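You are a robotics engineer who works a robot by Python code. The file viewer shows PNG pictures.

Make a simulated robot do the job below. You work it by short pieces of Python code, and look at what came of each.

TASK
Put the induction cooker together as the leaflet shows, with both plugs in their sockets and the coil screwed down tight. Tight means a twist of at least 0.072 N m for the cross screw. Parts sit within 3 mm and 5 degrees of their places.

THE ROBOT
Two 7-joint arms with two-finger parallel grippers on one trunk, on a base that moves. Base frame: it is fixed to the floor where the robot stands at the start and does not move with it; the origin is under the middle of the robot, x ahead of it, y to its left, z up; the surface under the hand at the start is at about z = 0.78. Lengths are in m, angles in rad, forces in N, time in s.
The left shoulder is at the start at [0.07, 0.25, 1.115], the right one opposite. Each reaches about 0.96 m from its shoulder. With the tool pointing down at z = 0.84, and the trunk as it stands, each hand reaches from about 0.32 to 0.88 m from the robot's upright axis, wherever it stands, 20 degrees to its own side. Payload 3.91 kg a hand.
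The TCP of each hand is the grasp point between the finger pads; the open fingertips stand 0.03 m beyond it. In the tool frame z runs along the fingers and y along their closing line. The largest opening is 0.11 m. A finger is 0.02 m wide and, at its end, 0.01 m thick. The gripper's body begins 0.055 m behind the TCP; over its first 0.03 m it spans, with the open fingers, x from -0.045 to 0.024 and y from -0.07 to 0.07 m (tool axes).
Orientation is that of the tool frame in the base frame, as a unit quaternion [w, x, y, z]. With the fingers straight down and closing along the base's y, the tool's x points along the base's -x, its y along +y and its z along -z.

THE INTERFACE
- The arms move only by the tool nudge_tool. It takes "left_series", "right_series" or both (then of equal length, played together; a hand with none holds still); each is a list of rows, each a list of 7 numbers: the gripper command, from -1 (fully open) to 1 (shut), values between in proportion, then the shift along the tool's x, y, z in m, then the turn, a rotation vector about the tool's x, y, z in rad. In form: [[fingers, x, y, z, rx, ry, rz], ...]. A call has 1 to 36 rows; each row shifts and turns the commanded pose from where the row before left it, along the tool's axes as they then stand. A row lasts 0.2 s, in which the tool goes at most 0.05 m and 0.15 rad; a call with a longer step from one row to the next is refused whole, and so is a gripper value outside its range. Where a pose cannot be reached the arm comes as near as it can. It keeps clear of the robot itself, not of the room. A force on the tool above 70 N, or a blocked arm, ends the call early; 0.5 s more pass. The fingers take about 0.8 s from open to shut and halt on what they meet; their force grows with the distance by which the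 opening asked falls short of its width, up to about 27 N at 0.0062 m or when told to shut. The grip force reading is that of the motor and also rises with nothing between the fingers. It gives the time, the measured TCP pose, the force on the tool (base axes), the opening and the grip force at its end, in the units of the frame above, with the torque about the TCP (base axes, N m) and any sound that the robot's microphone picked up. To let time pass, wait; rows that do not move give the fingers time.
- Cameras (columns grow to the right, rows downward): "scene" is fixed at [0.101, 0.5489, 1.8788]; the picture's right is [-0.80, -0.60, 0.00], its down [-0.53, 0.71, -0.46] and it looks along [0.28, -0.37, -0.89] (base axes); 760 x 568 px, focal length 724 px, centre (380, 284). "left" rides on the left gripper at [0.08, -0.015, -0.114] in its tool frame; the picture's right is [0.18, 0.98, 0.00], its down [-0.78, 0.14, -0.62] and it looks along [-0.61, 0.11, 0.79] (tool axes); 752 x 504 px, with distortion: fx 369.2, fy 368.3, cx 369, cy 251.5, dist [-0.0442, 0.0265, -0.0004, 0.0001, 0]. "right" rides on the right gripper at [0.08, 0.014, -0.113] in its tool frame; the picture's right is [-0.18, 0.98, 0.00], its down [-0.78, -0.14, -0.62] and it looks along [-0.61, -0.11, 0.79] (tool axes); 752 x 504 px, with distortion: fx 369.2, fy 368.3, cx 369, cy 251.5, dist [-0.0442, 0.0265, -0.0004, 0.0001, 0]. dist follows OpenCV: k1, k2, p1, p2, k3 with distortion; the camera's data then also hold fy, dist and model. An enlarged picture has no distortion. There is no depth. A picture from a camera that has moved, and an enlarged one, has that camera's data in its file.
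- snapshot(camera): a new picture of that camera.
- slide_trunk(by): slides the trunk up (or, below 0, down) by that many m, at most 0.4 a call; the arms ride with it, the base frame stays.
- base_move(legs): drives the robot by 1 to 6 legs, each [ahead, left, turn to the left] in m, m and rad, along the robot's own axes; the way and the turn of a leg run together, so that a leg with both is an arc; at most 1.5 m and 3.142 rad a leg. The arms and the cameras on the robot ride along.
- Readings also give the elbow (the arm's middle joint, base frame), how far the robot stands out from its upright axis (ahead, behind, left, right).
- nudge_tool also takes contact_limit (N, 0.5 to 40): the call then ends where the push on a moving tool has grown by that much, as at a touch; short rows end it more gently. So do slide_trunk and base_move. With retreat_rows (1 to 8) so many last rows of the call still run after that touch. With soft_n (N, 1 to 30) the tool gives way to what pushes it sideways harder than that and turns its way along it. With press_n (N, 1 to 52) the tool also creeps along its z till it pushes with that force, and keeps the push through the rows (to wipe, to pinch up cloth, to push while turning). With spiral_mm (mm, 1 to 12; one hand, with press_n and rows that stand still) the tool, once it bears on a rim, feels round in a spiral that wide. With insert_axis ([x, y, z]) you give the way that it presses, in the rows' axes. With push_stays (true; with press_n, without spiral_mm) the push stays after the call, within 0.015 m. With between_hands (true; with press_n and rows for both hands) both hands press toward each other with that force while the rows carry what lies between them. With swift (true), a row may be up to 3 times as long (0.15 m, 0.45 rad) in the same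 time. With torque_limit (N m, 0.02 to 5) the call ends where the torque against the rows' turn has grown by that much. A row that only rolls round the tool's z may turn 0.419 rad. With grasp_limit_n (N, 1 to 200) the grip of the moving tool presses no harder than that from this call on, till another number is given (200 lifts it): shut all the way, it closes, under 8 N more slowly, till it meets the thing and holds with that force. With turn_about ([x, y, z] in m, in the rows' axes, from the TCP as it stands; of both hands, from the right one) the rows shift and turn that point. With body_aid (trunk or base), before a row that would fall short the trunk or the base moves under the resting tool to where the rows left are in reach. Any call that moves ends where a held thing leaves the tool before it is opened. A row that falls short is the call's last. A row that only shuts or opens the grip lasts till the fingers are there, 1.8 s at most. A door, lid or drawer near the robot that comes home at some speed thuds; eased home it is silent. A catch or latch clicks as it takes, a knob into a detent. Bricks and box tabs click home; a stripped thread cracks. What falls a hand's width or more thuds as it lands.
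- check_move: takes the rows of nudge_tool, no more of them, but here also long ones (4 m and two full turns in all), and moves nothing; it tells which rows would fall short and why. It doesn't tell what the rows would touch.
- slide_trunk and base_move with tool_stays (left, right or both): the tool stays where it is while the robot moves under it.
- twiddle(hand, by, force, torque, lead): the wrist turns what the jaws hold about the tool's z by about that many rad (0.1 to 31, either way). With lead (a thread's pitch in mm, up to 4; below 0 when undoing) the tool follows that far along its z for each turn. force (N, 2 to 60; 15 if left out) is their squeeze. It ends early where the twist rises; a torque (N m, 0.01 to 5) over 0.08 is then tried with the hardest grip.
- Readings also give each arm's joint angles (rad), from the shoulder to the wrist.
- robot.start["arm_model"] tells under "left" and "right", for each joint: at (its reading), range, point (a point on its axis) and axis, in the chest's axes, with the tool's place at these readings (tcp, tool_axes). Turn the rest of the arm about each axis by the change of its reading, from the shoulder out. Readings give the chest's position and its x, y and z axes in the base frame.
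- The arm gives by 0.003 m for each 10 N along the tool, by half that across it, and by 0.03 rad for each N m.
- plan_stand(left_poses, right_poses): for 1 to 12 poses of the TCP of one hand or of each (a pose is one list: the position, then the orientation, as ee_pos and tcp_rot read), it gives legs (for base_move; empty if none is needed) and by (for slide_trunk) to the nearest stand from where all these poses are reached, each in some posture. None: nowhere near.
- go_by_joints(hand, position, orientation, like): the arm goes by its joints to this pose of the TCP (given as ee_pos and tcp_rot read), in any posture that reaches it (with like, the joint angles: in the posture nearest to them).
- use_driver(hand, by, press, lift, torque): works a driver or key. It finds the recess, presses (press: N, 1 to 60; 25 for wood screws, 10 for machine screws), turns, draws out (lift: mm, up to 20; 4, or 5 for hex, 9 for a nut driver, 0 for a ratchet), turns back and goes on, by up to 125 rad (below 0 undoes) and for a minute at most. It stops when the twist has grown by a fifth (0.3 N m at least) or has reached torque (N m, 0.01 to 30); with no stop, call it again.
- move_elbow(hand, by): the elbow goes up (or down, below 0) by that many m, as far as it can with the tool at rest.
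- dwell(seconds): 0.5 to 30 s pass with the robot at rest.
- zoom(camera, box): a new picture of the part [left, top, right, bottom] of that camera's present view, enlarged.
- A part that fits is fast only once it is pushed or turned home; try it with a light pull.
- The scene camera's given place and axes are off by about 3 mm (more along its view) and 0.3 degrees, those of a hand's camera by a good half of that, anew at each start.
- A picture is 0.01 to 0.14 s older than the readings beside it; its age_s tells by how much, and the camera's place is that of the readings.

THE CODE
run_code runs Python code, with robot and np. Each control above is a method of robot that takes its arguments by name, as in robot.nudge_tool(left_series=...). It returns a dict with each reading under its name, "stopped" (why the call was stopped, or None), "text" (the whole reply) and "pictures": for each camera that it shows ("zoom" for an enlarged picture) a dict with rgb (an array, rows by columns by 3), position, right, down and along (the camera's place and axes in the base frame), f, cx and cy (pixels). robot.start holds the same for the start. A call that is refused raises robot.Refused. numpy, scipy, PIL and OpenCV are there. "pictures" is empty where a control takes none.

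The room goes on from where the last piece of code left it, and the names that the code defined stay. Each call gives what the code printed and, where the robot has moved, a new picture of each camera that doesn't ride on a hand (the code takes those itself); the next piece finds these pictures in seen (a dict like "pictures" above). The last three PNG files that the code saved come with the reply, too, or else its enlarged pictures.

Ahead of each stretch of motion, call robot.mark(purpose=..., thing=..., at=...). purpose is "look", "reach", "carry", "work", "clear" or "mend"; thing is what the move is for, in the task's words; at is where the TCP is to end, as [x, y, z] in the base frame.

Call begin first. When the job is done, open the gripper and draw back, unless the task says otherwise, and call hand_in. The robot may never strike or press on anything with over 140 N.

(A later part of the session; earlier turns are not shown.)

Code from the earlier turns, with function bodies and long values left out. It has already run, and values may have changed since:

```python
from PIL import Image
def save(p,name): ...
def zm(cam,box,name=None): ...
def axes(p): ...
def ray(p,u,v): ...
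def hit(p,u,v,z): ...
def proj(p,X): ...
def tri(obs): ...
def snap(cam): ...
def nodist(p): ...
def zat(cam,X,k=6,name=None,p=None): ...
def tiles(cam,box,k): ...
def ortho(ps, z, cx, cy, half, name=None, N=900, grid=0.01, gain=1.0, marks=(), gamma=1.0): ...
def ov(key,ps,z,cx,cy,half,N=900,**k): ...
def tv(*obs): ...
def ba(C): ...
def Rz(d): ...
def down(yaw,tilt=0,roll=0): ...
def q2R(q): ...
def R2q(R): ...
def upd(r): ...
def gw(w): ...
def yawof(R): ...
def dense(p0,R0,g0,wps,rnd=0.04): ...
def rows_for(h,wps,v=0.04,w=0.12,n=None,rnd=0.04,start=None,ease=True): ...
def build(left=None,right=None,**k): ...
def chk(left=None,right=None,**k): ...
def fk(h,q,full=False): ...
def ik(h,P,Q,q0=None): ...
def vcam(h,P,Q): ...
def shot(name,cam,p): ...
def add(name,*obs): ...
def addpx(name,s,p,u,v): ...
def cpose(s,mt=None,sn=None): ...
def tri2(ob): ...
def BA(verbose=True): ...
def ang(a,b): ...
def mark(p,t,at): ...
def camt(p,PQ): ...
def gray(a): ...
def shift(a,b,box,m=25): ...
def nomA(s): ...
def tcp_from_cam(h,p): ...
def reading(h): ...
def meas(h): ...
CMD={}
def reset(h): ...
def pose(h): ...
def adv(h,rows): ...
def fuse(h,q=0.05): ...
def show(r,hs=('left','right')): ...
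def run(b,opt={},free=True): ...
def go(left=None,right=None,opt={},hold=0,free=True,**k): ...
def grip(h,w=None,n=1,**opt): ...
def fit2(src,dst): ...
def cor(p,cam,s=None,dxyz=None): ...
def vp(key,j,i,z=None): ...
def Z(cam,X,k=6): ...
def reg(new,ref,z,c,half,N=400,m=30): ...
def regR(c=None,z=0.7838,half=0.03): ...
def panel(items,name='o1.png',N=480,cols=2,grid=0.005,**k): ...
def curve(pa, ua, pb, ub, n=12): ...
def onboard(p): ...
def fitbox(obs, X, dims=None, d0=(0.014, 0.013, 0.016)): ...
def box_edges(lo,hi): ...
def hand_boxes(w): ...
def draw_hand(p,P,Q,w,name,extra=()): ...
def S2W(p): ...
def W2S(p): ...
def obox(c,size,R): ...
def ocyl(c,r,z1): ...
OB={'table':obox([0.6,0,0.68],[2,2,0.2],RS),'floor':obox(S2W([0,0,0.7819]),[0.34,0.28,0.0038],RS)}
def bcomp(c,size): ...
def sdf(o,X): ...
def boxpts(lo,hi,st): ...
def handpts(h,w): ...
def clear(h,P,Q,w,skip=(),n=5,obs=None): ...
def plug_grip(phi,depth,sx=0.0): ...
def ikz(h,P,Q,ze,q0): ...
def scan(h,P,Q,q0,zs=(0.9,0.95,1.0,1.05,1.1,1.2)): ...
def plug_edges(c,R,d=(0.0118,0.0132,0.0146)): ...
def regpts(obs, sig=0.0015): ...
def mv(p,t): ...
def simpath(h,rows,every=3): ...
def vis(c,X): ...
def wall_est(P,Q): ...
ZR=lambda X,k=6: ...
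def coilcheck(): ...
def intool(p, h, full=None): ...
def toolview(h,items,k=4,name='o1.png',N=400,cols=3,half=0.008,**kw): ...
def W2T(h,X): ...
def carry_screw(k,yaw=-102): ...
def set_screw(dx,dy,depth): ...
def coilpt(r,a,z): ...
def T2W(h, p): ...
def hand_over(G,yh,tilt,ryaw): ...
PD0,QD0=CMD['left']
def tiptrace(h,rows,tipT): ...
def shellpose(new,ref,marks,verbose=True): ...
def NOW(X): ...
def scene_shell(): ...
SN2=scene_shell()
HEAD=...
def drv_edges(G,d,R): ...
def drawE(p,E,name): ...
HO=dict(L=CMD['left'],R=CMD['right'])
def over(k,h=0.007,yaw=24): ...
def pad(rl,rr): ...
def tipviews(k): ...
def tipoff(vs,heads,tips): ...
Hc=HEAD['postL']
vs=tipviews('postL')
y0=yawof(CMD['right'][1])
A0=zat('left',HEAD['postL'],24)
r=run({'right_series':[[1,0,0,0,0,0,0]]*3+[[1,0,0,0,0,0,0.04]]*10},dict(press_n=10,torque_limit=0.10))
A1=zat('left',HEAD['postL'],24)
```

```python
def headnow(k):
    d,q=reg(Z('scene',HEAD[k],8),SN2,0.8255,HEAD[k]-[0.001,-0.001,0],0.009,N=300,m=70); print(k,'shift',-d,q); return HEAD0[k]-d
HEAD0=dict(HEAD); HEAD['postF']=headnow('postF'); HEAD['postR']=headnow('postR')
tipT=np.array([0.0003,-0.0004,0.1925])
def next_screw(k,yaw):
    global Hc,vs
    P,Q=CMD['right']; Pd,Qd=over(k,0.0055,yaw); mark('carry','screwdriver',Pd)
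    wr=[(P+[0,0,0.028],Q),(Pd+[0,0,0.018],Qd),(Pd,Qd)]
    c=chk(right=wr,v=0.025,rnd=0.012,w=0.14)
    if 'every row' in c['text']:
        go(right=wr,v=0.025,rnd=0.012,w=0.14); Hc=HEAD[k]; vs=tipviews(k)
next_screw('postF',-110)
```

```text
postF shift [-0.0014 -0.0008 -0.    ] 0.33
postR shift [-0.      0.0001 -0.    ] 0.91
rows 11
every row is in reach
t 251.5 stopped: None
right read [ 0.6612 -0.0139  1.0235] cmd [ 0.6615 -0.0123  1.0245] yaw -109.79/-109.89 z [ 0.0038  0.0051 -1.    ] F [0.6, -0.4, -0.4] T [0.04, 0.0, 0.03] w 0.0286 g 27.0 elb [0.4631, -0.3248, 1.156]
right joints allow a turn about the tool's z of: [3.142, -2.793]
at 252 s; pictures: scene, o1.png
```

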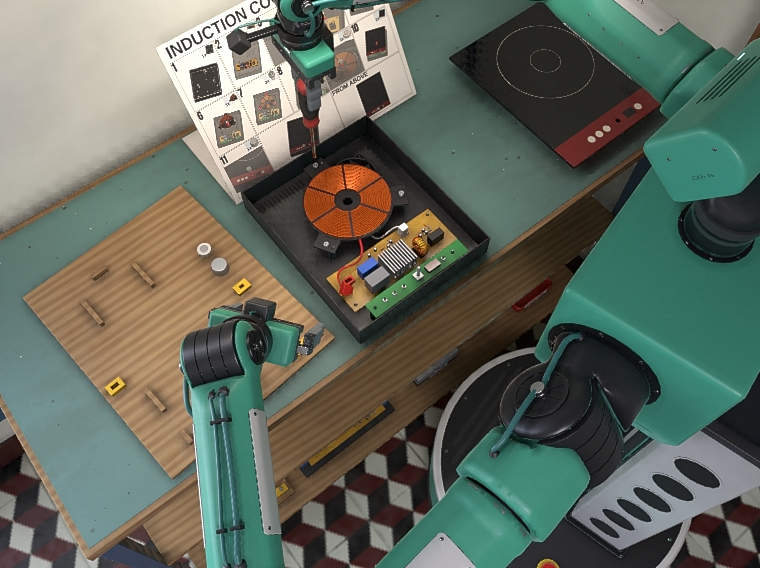

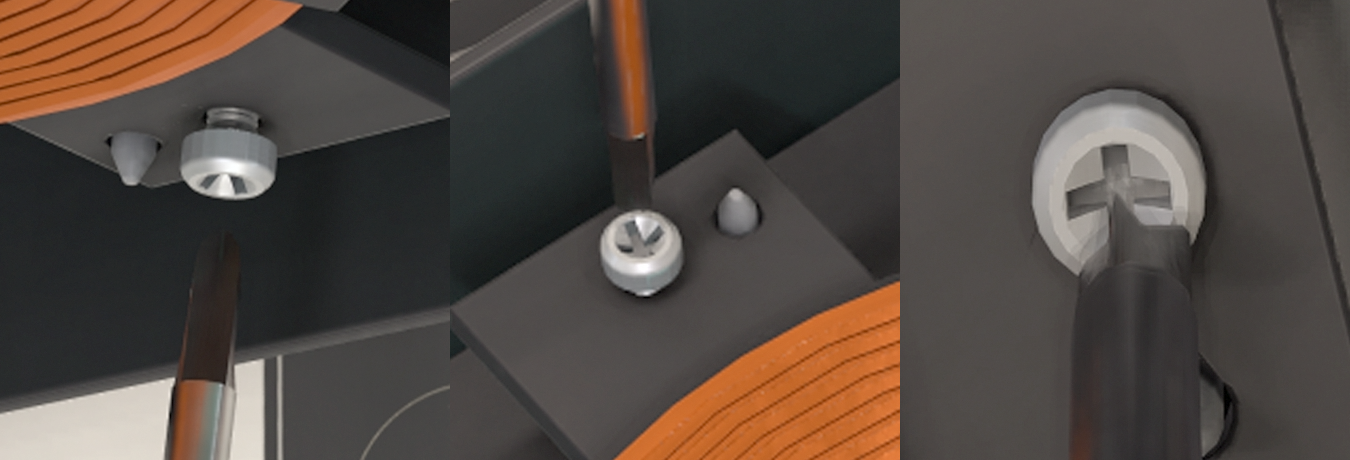

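```python
off=tipoff(vs,[(226,185),(640,238),(1119,193)],[(222,230),(634,207),(1130,228)])
if np.linalg.norm(off[:2])<0.0018 and 0.003<off[2]<0.01:
    mark('work','screw',CMD['right'][0]+[0,0,-0.01])
    r=upd(robot.use_driver(hand='right',by=45,press=10,lift=4,torque=0.12)); reset('right'); show(r,['right']); print(r['right_joint angles'])
    vs=tipviews('postF')
```

```text
tip - head (mm) [ 0.47 -0.63  4.47] [np.float64(0.2), np.float64(0.4), np.float64(0.3)]
t 311.0 stopped: None
right read [ 0.6604 -0.0092  1.02  ] cmd [ 0.661  -0.0089  1.02  ] yaw 118.98/118.97 z [-0.0049  0.0075 -1.    ] F [-0.2, 0.8, -1.8] T [-0.04, 0.03, -0.01] w 0.0286 g 26.6 elb [0.4593, -0.3212, 1.1503]
turned: 15.202
[1.656, 0.23, -1.435, 1.286, -1.531, 1.735, 2.128]
at 311 s; pictures: scene, o1.png
```

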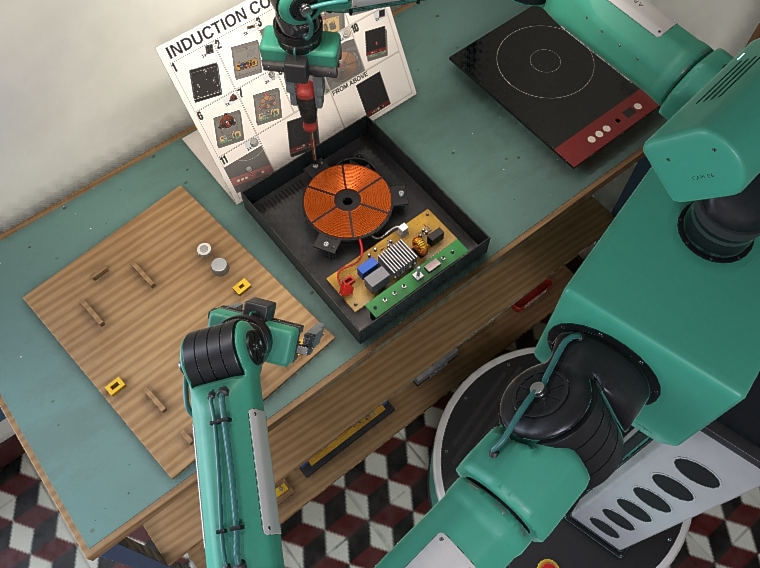

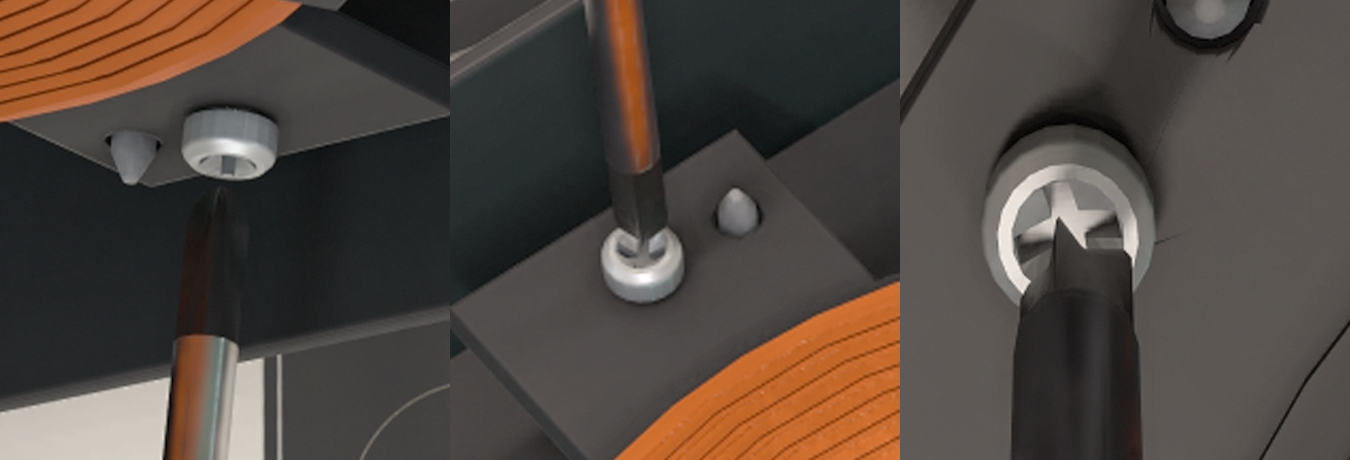

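```python
r=upd(robot.use_driver(hand='right',by=20,press=10,lift=4,torque=0.12)); reset('right'); show(r,['right']); print(r['right_joint angles'])
vs=tipviews('postF')
```

```text
t 342.1 stopped: the twist has grown
right read [ 0.6606 -0.0092  1.0134] cmd [ 0.6609 -0.0098  1.0132] yaw 154.12/154.17 z [-0.0034  0.0028 -1.    ] F [0.2, 0.1, -1.0] T [-0.05, -0.01, -0.01] w 0.0286 g 26.6 elb [0.463, -0.3215, 1.1398]
turned: 9.076|stopped: the twist has grown
[1.639, 0.229, -1.426, 1.288, -1.552, 1.738, 1.517]
at 342 s; pictures: scene, o1.png
```

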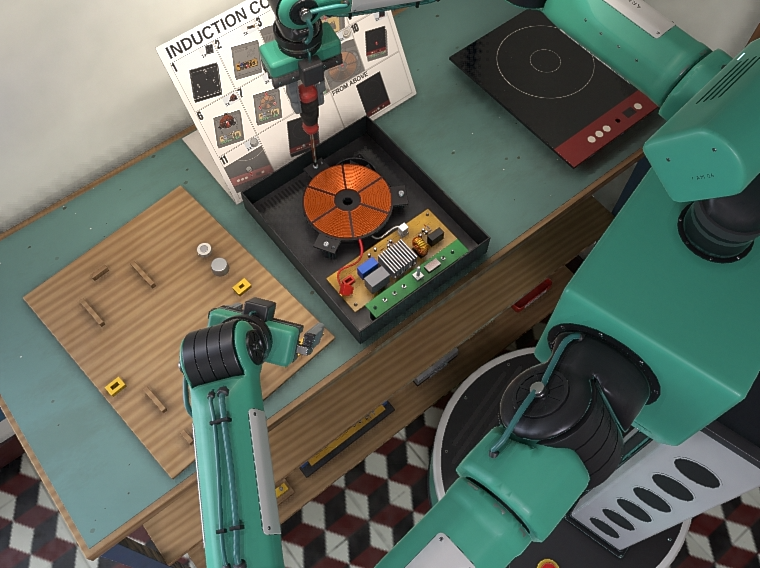

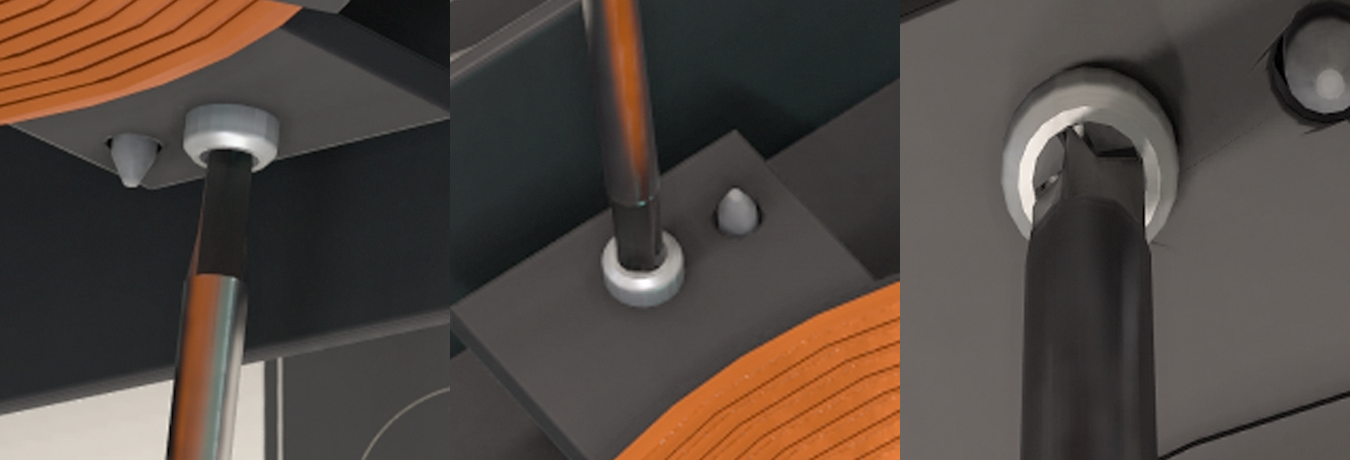

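```python
import inspect
for yaw in (154,-170,-140,-110):
    P,Q=CMD['right']; Pd,Qd=over('postR',0.0055,yaw)
    wr=[(P+[0,0,0.028],Q),(Pd+[0,0,0.018],Qd),(Pd,Qd)]
    b=build(right=wr,v=0.025,rnd=0.012,w=0.14); print(yaw,len(b['right_series'])); simpath('right',b['right_series'])
    T=tiptrace('right',b['right_series'],tipT); print(np.round(T[:,2],3))
```

```text
154 10
elbow z min/end 1.141 1.141 wall min/end 0.167 0.167 ikerr 0.00 [ 1.63  0.46 -1.37  1.88 -1.45  1.77  1.89]
[0.831 0.848 0.849 0.849 0.85  0.85  0.85  0.851 0.841 0.833]
-170 10
elbow z min/end 1.135 1.135 wall min/end 0.168 0.168 ikerr 0.00 [ 1.62  0.46 -1.36  1.88 -1.46  1.78  1.26]
[0.831 0.848 0.849 0.849 0.85  0.85  0.85  0.851 0.841 0.833]
-140 12
elbow z min/end 1.131 1.131 wall min/end 0.169 0.169 ikerr 0.00 [ 1.61  0.45 -1.34  1.88 -1.46  1.79  0.74]
[0.83  0.847 0.849 0.849 0.849 0.85  0.85  0.85  0.85  0.85  0.841 0.833]
-110 16
elbow z min/end 1.128 1.128 wall min/end 0.170 0.170 ikerr 0.00 [ 1.6   0.45 -1.33  1.88 -1.47  1.8   0.22]
[0.83  0.847 0.849 0.849 0.849 0.849 0.85  0.85  0.85  0.85  0.85  0.85  0.851 0.85  0.841 0.833]
at 342 s; pictures: none, as the robot has not moved
```

```python
next_screw('postR',-140)
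```

```text
rows 12
every row is in reach
t 344.8 stopped: None
right read [ 0.5028 -0.054   1.0234] cmd [ 0.5038 -0.054   1.0244] yaw -140.12/-140.09 z [-0.0019 -0.0007 -1.    ] F [0.8, 0.5, -2.1] T [-0.02, -0.01, 0.0] w 0.0286 g 27.0 elb [0.432, -0.4124, 1.1447]
right joints allow a turn about the tool's z of: [2.269, -3.665]
at 345 s; pictures: scene, o1.png
```

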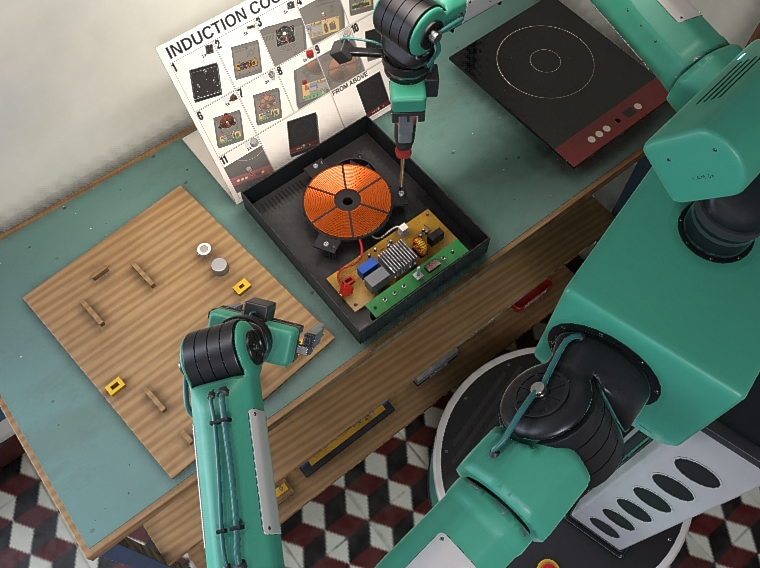

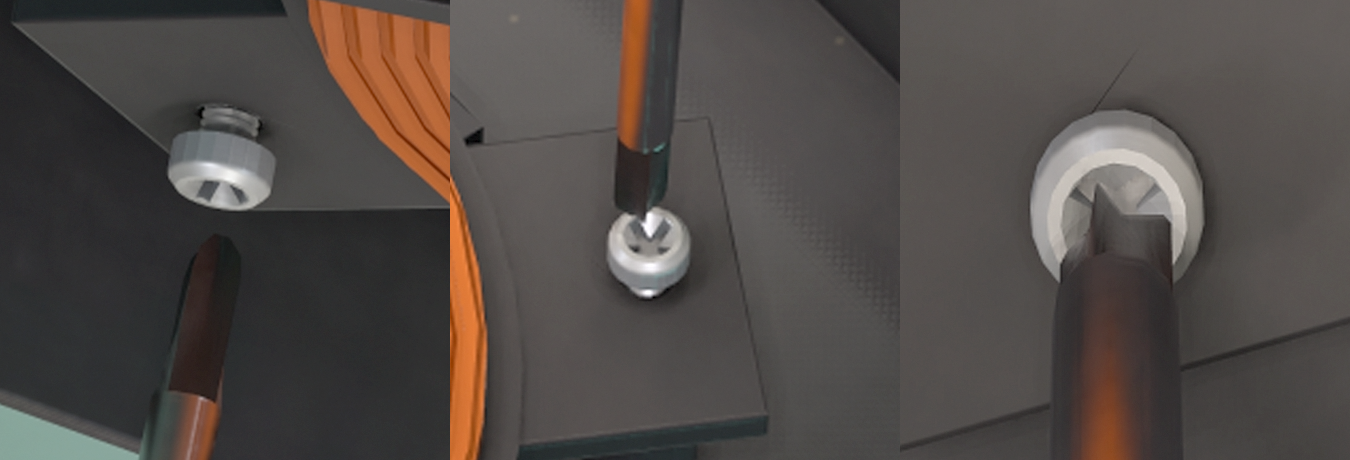

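```python
d=tipoff(vs,[(221,192),(649,236),(1117,216)],[(218,238),(640,212),(1118,232)])
d=tipoff(vs,[(221,192),(649,236),None],[(218,238),(640,212),None])
```

```text
tip - head (mm) [0.58 0.36 4.49] [np.float64(0.2), np.float64(0.4), np.float64(0.3)]
tip - head (mm) [0.59 0.71 4.63] [np.float64(0.3), np.float64(0.3)]
at 345 s; pictures: none, as the robot has not moved
```

```python
mark('work','coil screw',CMD['right'][0]-[0,0,0.009])
r=upd(robot.use_driver(hand='right',by=45,press=10,lift=4,torque=0.12)); reset('right'); print(r['text'][:700]); show(r,['right'])
vs=tipviews('postR')
```

```text
t: 408.3
left_ee_pos: [0.4603, 0.3102, 0.971]
left_tcp_rot: [0.258, 0.532, 0.788, -0.173]
left_force: [0.7, 0.5, -0.1]
left_torque: [0.02, 0.0, 0.04]
left_width: 0.1098
left_gripper_force: 0.0
left_joint angles: [0.822, 1.44, -0.757, 2.217, 1.829, -1.112, -0.504]
left_elbow: [0.1285, 0.6451, 1.0868]
right_ee_pos: [0.5024, -0.0547, 1.0202]
right_tcp_rot: [-0.001, 0.906, -0.424, -0.003]
right_force: [-0.8, -0.2, -0.7]
right_torque: [0.03, -0.03, -0.03]
right_width: 0.0286
right_gripper_force: 27.1
right_joint angles: [1.686, 0.48, -1.463, 1.906, -1.421, 1.684, 2.314]
right_elbow: [0.4315, -0.4173, 1.1635]
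trunk travel left (down, up): [-0.552, 0.388]
robot x, y, heading: [0.0026, 0.001, 0.0]
s
t 408.3 stopped: None
right read [ 0.5024 -0.0547  1.0202] cmd [ 0.5022 -0.0538  1.0204] yaw 129.84/129.81 z [-0.0046  0.0044 -1.    ] F [-0.8, -0.2, -0.7] T [0.03, -0.03, -0.03] w 0.0286 g 27.1 elb [0.4315, -0.4173, 1.1635]
turned: 16.72
at 408 s; pictures: scene, o1.png
```

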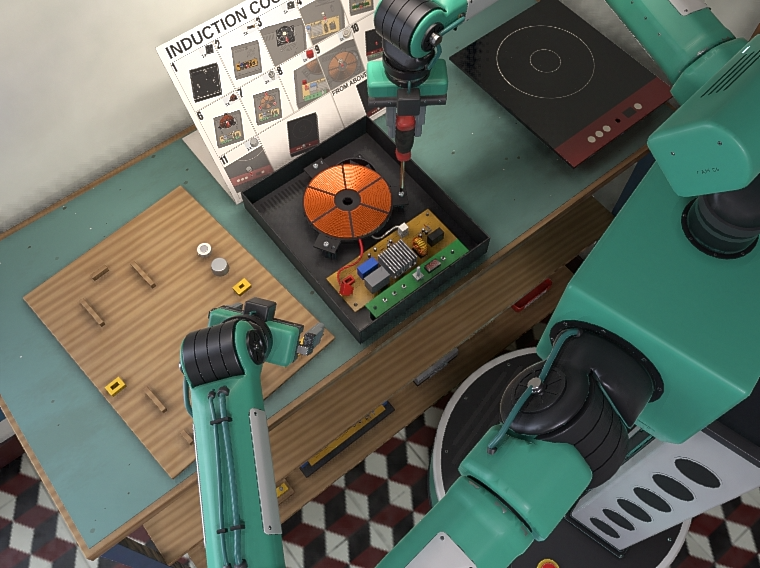

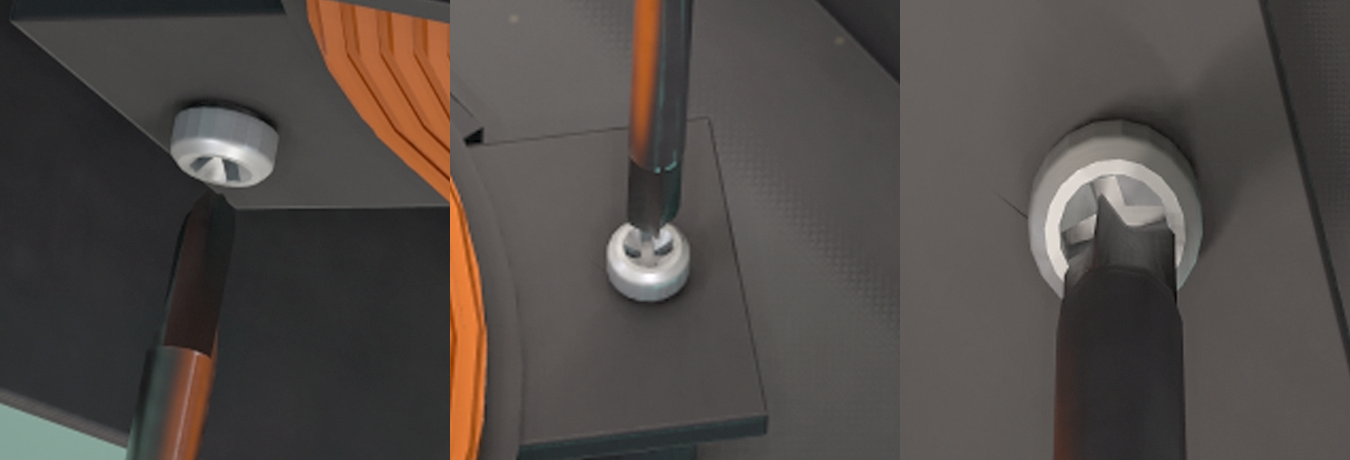

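```python
print(r['text'][-500:])
r=upd(robot.use_driver(hand='right',by=20,press=10,lift=4,torque=0.12)); reset('right'); print(r['text'][-500:]); show(r,['right'])
vs=tipviews('postR')
```

```text
right_force: [-0.8, -0.2, -0.7]
right_torque: [0.03, -0.03, -0.03]
right_width: 0.0286
right_gripper_force: 27.1
right_joint angles: [1.686, 0.48, -1.463, 1.906, -1.421, 1.684, 2.314]
right_elbow: [0.4315, -0.4173, 1.1635]
trunk travel left (down, up): [-0.552, 0.388]
robot x, y, heading: [0.0026, 0.001, 0.0]
stands out: [0.564, 0.29, 0.723, 0.484]
chest position: [0.0024, 0.0015, 1.1209]
chest axes: [[1.0, 0.0, -0.0032], [0.0, 1.0, -0.0011], [0.0032, 0.0011, 1.0]]
stops so far: 1
turned: 16.72
-0.1]
right_torque: [-0.01, 0.0, 0.01]
right_width: 0.0286
right_gripper_force: 26.8
right_joint angles: [1.611, 0.471, -1.415, 1.913, -1.484, 1.728, -0.049]
right_elbow: [0.435, -0.4152, 1.1471]
trunk travel left (down, up): [-0.564, 0.376]
robot x, y, heading: [0.0026, 0.001, 0.0]
stands out: [0.56, 0.29, 0.724, 0.483]
chest position: [0.0041, 0.0024, 1.129]
chest axes: [[1.0, 0.0, -0.0035], [0.0, 1.0, -0.0012], [0.0035, 0.0012, 1.0]]
stops so far: 1
turned: 10.071
stopped: the twist has grown
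t 444.6 stopped: the twist has grown
right read [ 0.5037 -0.0522  1.0124] cmd [ 0.5037 -0.0529  1.0123] yaw -94.13/-94.17 z [ 0.0012 -0.0071 -1.    ] F [0.0, 0.5, -0.1] T [-0.01, 0.0, 0.01] w 0.0286 g 26.8 elb [0.435, -0.4152, 1.1471]
turned: 10.071|stopped: the twist has grown
at 445 s; pictures: scene, o1.png
```

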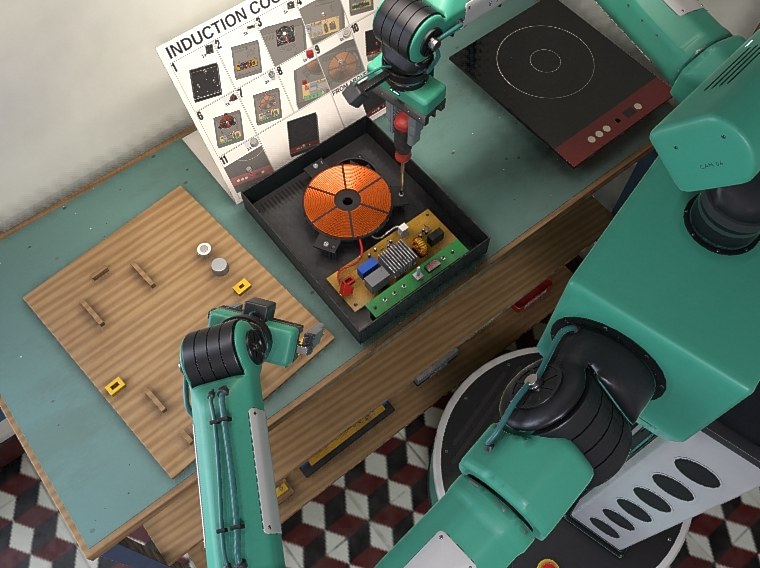

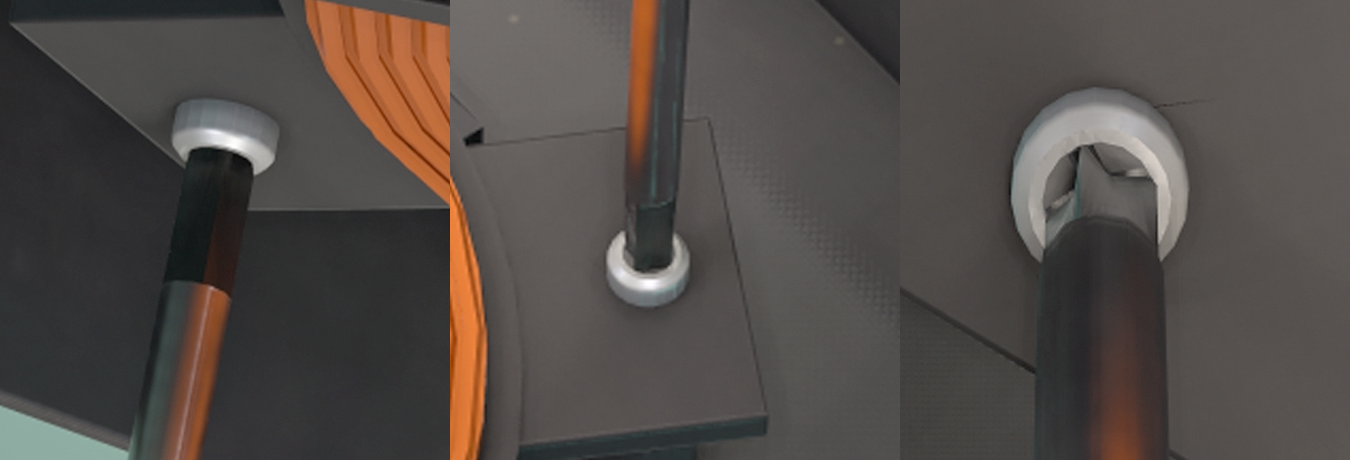

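```python
print(HO, PD0, QD0.as_quat())
PR,QR=HO['R'][:2]; PL,QL=HO['L'][:2]
print('driver in left frame: tip',QL.inv().apply(PR+QR.apply(tipT)-PL),'axis',QL.inv().apply(QR.apply([0,0,1])))
P,Q=CMD['right']
wr=[(P+[0,0,0.03],Q),(PR+[0,-0.04,0.0],QR),(PR,QR)]
wl=[(PL-QL.apply([0,0,0.075]),QL,gw(0.055))]
c=chk(left=wl,right=wr,v=0.03,rnd=0.012,w=0.14)
b=build(left=wl,right=wr,v=0.03,rnd=0.012,w=0.14); simpath('right',b['right_series']); simpath('left',b['left_series'])
print(np.round(tiptrace('right',b['right_series'],tipT),3))
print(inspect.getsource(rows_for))
zsP2=cor(zat('scene',np.array([0.468,0.138,0.80]),16),'scene'); zlP2=cor(zat('left',np.array([0.468,0.138,0.80]),7),'left')
Image.fromarray(np.hstack([zsP2['rgb'][:504],zlP2['rgb'][:504]])).save('o1.png')
```

```text
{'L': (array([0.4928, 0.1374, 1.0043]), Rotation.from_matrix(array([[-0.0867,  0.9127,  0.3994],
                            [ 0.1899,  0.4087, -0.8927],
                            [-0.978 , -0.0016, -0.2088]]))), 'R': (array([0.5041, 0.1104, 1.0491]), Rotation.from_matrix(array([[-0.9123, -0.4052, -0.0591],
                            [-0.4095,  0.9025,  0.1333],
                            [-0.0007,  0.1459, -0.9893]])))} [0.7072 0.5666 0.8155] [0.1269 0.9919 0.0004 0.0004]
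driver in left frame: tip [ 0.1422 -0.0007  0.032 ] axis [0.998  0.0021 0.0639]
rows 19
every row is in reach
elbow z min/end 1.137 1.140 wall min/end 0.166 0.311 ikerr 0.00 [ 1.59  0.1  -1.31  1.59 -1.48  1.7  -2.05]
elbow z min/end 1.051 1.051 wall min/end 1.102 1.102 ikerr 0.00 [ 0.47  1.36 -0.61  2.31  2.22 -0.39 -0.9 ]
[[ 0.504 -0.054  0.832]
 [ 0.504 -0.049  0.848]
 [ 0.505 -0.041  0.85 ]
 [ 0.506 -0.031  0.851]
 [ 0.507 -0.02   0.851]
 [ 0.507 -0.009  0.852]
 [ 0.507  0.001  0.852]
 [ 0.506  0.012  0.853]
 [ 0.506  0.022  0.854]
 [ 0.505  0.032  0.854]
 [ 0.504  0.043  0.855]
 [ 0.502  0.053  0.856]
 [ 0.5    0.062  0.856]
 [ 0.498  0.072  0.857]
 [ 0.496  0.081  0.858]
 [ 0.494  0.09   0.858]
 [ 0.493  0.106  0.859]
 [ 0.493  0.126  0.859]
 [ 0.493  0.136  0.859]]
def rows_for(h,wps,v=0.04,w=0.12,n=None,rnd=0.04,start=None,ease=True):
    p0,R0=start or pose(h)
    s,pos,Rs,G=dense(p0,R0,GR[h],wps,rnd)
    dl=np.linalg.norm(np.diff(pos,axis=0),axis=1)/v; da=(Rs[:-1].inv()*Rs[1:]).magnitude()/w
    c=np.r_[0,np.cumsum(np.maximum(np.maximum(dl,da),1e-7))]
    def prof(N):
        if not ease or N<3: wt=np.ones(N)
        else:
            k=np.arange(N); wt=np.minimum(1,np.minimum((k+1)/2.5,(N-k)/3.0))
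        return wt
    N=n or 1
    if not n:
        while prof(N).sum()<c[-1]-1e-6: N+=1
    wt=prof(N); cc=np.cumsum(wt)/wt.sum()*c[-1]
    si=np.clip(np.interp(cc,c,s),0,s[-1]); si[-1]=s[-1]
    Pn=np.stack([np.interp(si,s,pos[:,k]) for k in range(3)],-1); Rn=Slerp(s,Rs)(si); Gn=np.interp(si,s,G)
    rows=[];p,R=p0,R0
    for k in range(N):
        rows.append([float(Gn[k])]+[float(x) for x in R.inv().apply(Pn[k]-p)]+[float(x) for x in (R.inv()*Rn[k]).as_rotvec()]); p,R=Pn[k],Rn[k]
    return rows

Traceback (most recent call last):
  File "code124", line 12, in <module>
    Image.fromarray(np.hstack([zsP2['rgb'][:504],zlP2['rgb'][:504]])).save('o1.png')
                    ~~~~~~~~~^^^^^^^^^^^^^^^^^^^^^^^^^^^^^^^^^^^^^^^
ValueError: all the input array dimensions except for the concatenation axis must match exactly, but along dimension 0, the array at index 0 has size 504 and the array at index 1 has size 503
at 445 s; pictures: scene, 916_zoom.png, 918_zoom.png
```

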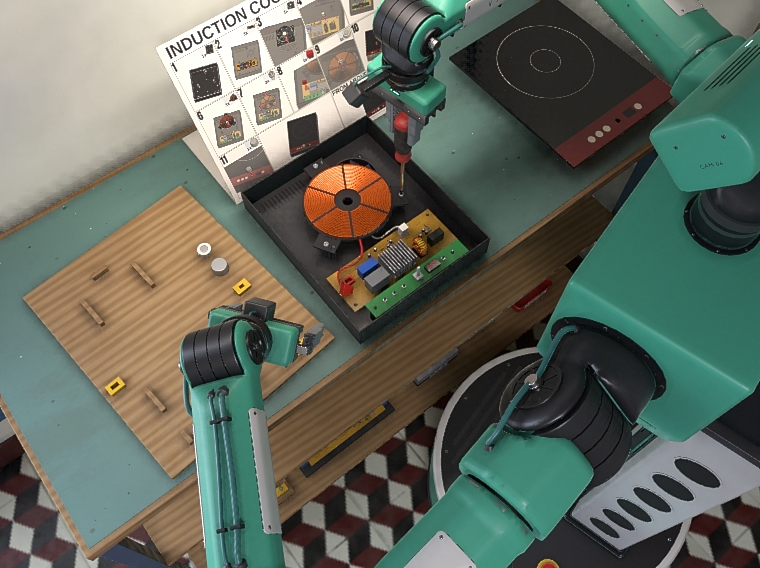

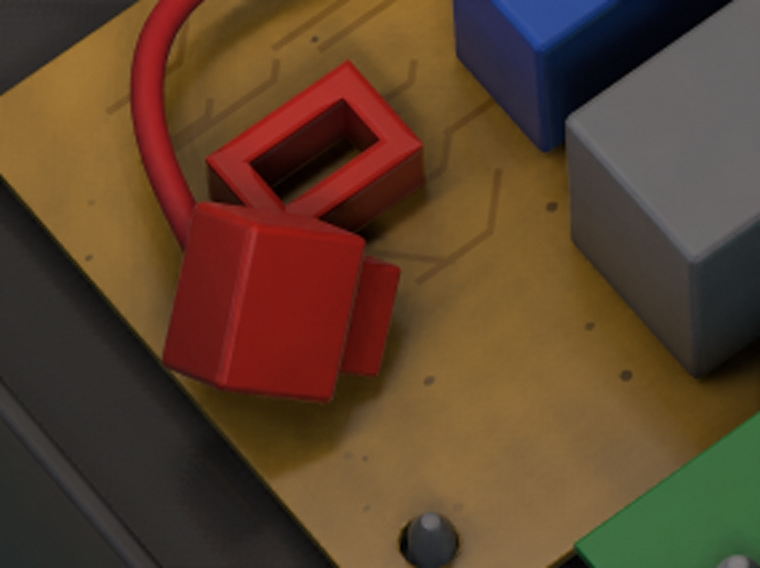

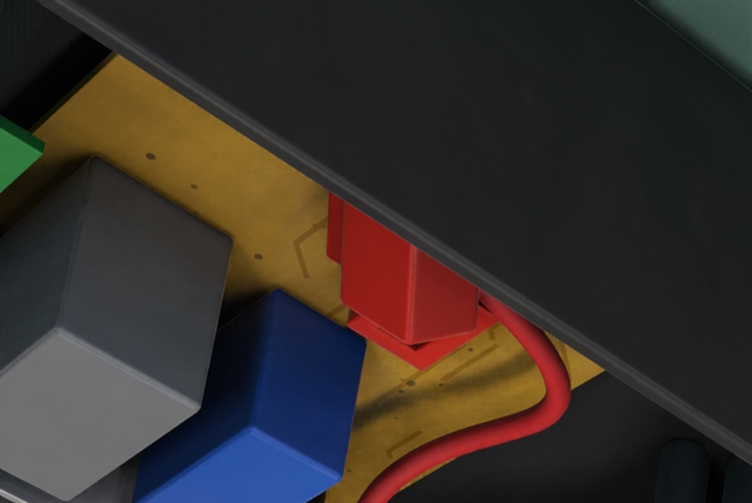

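```python
mark('carry','screwdriver',PR)
r=go(left=wl,right=wr,v=0.03,rnd=0.012,w=0.14)
pl=snap('left'); Image.fromarray(pl['rgb']).save('o1.png')
pr=snap('right'); Image.fromarray(pr['rgb']).save('o2.png')
zrP3=cor(zat('right',np.array([0.468,0.138,0.80]),9),'right'); Image.fromarray(zrP3['rgb']).save('o3.png')
```

```text
t 449.0 stopped: None
left read [0.462  0.2029 1.0206] cmd [0.4629 0.2042 1.02  ] yaw -66.11/-65.64 z [ 0.3993 -0.8929 -0.2083] F [0.1, 0.6, -0.8] T [0.03, 0.03, -0.01] w 0.055 g 0.0 elb [0.1291, 0.6379, 1.055]
right read [0.503  0.1089 1.0496] cmd [0.5037 0.1096 1.0496] yaw 23.70/23.90 z [-0.0553  0.1372 -0.989 ] F [0.4, -0.6, -1.5] T [-0.03, 0.0, 0.0] w 0.0286 g 26.8 elb [0.4691, -0.2764, 1.1409]
left joints allow a turn about the tool's z of: [2.443, -4.363]|right joints allow a turn about the tool's z of: [5.76, -0.873]
at 449 s; pictures: scene, o1.png, o2.png, o3.png
```

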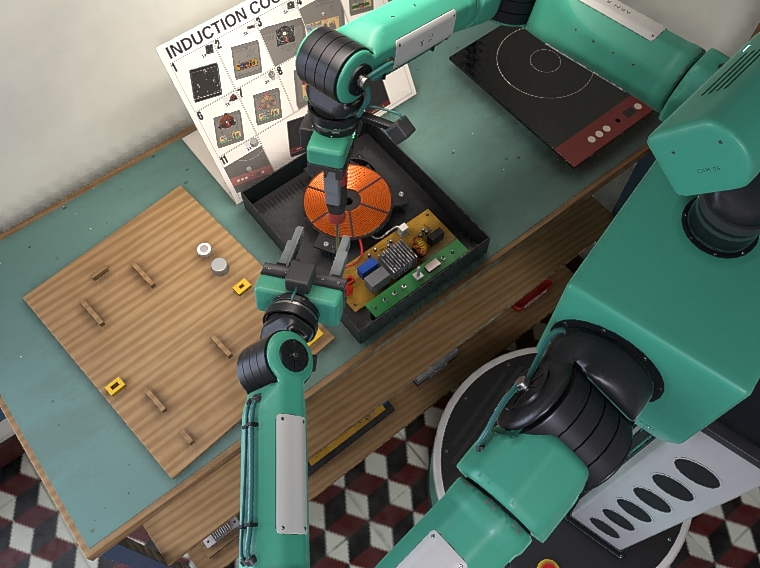

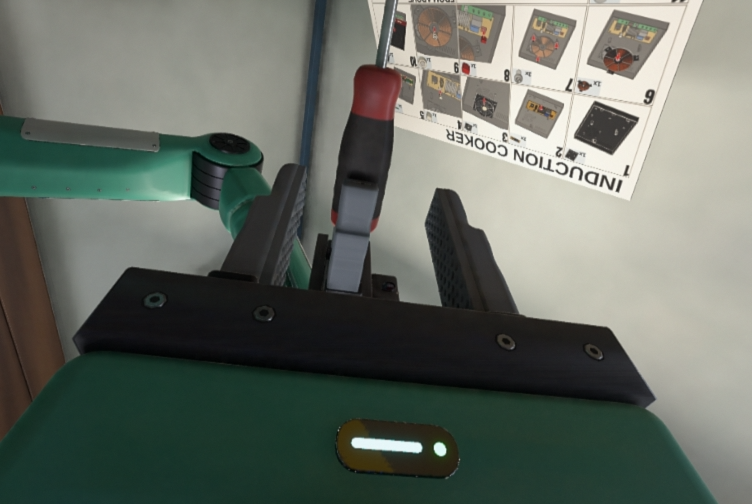

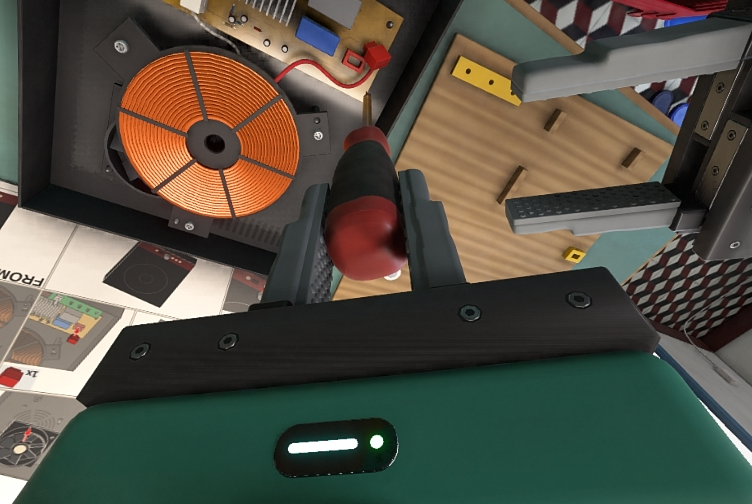

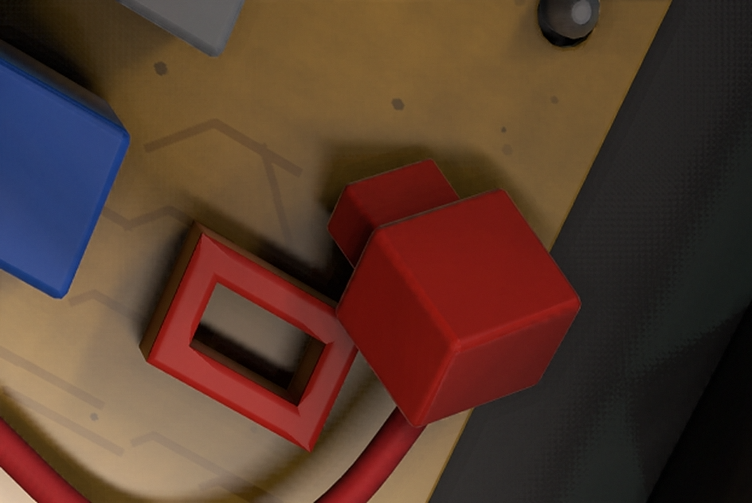

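```python
mark('reach','screwdriver',PL)
r=go(left=[(PL,QL,gw(0.048))],v=0.025,w=0.1)
r=grip('left',None); print(r['right_force'],r['right_torque'])
pl=snap('left'); Image.fromarray(pl['rgb']).save('o1.png')
pr=snap('right'); Image.fromarray(pr['rgb']).save('o2.png')
```

```text
t 450.6 stopped: None
left read [0.4929 0.1368 1.0055] cmd [0.4932 0.1375 1.0045] yaw -64.79/-65.13 z [ 0.3953 -0.8958 -0.2033] F [-0.3, -0.2, 0.2] T [0.0, -0.03, 0.03] w 0.0478 g 0.0 elb [0.2026, 0.6075, 0.995]
left joints allow a turn about the tool's z of: [2.618, -4.363]
t 451.4 stopped: None
left read [0.4927 0.1369 1.0055] cmd [0.4932 0.1375 1.0045] yaw -65.22/-65.13 z [ 0.3931 -0.8954 -0.2091] F [-1.4, -1.6, 0.8] T [0.02, -0.02, -0.02] w 0.0315 g 27.0 elb [0.2031, 0.6094, 0.9943]
left joints allow a turn about the tool's z of: [2.618, -4.363]|left_mean force: [-0.79, -0.76, 0.2]|right_mean force: [0.49, 0.91, -0.84]
[1.0, 1.0, -1.7] [0.11, -0.07, -0.08]
at 451 s; pictures: scene, o1.png, o2.png
```

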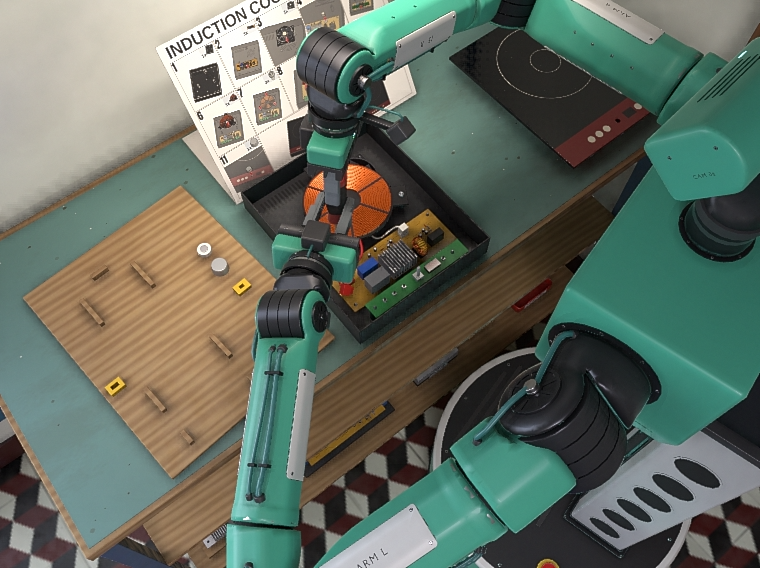

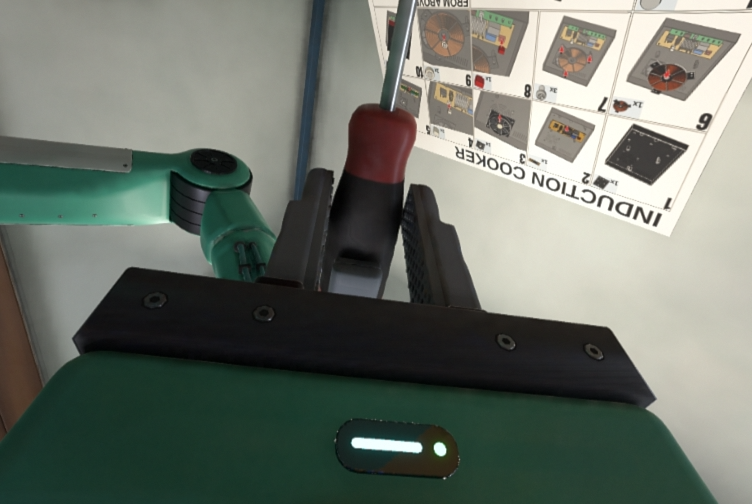

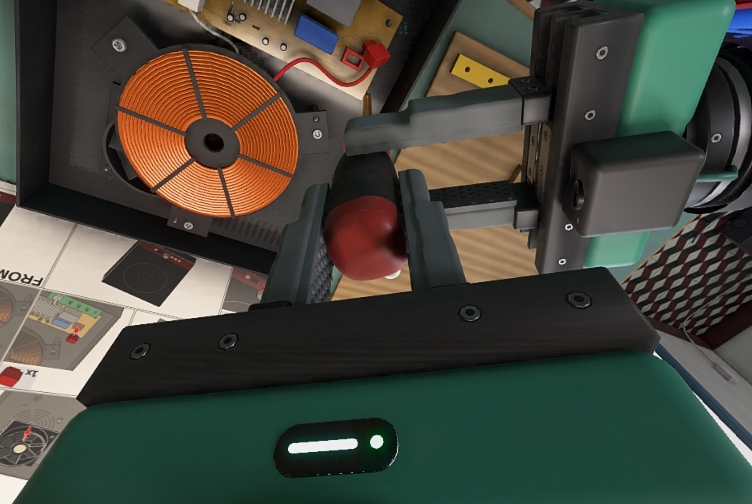

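```python
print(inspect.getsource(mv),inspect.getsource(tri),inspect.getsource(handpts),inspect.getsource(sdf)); print(OB)
sk_s=[(349,62),(423,146),(207,160)]; sk_r=[(146,360),(204,233),(312,450)]
for a,b in zip(sk_s,sk_r): print(tri([(zsP2,*a),(zrP3,*b)]), hit(zsP2,*a,0.799), hit(zrP3,*b,0.799))
print(hit(zlP2,421,369,0.799),hit(zlP2,346,324,0.799),hit(zlP2,497,321,0.799))
```

```text
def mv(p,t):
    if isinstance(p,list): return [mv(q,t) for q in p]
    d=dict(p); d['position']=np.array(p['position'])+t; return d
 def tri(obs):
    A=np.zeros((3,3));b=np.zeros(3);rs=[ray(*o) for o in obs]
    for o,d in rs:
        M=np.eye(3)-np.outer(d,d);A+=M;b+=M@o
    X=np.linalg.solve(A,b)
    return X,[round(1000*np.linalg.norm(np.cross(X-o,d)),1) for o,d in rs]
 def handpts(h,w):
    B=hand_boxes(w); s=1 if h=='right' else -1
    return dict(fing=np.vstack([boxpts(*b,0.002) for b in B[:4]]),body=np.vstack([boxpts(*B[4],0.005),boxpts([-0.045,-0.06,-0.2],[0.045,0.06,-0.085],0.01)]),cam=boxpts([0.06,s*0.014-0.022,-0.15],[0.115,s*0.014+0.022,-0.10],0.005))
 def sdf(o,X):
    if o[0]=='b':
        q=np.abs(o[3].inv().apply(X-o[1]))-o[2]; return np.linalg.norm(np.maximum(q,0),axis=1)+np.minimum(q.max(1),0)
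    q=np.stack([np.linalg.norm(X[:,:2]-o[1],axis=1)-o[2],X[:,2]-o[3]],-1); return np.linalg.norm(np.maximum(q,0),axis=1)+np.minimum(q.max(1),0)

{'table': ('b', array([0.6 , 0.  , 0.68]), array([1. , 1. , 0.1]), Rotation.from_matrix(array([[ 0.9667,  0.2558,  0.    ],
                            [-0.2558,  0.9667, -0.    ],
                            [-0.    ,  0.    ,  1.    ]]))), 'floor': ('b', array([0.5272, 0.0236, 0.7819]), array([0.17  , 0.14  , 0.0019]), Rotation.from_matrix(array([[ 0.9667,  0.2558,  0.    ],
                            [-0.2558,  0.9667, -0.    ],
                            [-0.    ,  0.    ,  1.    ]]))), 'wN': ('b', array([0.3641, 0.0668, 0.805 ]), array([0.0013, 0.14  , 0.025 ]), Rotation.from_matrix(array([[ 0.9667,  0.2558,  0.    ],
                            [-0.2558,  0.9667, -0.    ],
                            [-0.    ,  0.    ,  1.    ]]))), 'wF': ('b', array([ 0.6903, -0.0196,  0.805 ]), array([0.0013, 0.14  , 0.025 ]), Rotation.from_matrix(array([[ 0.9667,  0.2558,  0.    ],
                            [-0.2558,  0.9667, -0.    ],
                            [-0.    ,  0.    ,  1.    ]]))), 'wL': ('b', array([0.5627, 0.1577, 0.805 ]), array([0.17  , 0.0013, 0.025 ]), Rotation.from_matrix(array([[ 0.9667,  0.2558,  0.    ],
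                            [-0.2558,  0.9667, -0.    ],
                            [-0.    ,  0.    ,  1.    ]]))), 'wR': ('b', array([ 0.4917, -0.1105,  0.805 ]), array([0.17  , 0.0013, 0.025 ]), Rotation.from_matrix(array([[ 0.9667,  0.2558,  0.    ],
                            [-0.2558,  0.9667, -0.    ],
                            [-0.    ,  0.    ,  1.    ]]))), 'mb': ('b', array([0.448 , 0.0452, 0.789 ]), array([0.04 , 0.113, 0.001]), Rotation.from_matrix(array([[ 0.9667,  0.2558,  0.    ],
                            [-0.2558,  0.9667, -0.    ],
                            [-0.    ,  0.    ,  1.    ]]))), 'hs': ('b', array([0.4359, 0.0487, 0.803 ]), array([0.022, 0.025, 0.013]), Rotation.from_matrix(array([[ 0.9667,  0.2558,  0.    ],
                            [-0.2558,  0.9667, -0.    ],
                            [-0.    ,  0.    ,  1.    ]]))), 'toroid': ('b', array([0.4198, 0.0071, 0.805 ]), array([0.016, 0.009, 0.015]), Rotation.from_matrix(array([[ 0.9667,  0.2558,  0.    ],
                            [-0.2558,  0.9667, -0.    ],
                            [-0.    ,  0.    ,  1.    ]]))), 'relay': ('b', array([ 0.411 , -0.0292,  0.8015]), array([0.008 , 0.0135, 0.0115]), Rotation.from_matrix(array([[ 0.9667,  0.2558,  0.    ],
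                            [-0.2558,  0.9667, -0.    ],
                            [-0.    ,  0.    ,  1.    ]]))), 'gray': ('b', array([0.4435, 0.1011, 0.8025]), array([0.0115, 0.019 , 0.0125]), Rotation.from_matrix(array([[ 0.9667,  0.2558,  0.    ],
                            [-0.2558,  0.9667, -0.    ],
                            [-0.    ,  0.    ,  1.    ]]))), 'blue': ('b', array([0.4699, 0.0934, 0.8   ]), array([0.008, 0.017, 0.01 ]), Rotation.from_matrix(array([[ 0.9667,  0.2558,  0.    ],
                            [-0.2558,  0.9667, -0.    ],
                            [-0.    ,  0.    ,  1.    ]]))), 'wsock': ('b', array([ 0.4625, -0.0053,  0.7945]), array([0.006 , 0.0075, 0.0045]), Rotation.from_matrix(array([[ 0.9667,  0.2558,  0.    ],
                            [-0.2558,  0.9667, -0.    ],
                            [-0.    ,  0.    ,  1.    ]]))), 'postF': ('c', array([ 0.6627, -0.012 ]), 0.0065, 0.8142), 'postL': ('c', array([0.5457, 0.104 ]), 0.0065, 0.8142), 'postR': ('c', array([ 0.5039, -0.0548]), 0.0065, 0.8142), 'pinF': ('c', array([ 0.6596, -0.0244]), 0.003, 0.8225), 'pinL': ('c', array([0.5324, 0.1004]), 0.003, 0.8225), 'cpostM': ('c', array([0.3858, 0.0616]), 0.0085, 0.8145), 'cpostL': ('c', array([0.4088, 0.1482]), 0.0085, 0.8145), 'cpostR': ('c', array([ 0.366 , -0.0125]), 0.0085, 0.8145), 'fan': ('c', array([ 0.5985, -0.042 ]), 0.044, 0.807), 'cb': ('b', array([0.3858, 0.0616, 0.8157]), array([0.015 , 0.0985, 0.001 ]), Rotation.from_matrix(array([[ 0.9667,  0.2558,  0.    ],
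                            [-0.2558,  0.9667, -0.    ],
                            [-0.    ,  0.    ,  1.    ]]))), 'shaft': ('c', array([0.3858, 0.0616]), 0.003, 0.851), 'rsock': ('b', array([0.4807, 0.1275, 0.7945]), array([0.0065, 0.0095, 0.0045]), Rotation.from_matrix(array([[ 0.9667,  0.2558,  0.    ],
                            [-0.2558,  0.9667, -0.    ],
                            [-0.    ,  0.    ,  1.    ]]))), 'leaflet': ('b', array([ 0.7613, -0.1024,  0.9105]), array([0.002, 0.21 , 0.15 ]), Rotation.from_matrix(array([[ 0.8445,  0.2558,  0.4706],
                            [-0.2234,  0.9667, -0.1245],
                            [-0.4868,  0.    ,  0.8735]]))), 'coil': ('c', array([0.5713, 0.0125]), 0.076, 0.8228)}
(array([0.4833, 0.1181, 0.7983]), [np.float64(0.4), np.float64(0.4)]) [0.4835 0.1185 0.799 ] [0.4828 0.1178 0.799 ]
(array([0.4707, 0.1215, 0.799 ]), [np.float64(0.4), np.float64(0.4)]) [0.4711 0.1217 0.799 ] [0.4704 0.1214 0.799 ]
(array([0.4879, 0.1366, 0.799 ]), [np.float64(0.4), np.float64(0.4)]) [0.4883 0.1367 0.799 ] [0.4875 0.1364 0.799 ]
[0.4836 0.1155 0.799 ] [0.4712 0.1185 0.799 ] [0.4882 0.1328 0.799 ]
at 451 s; pictures: none, as the robot has not moved
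```

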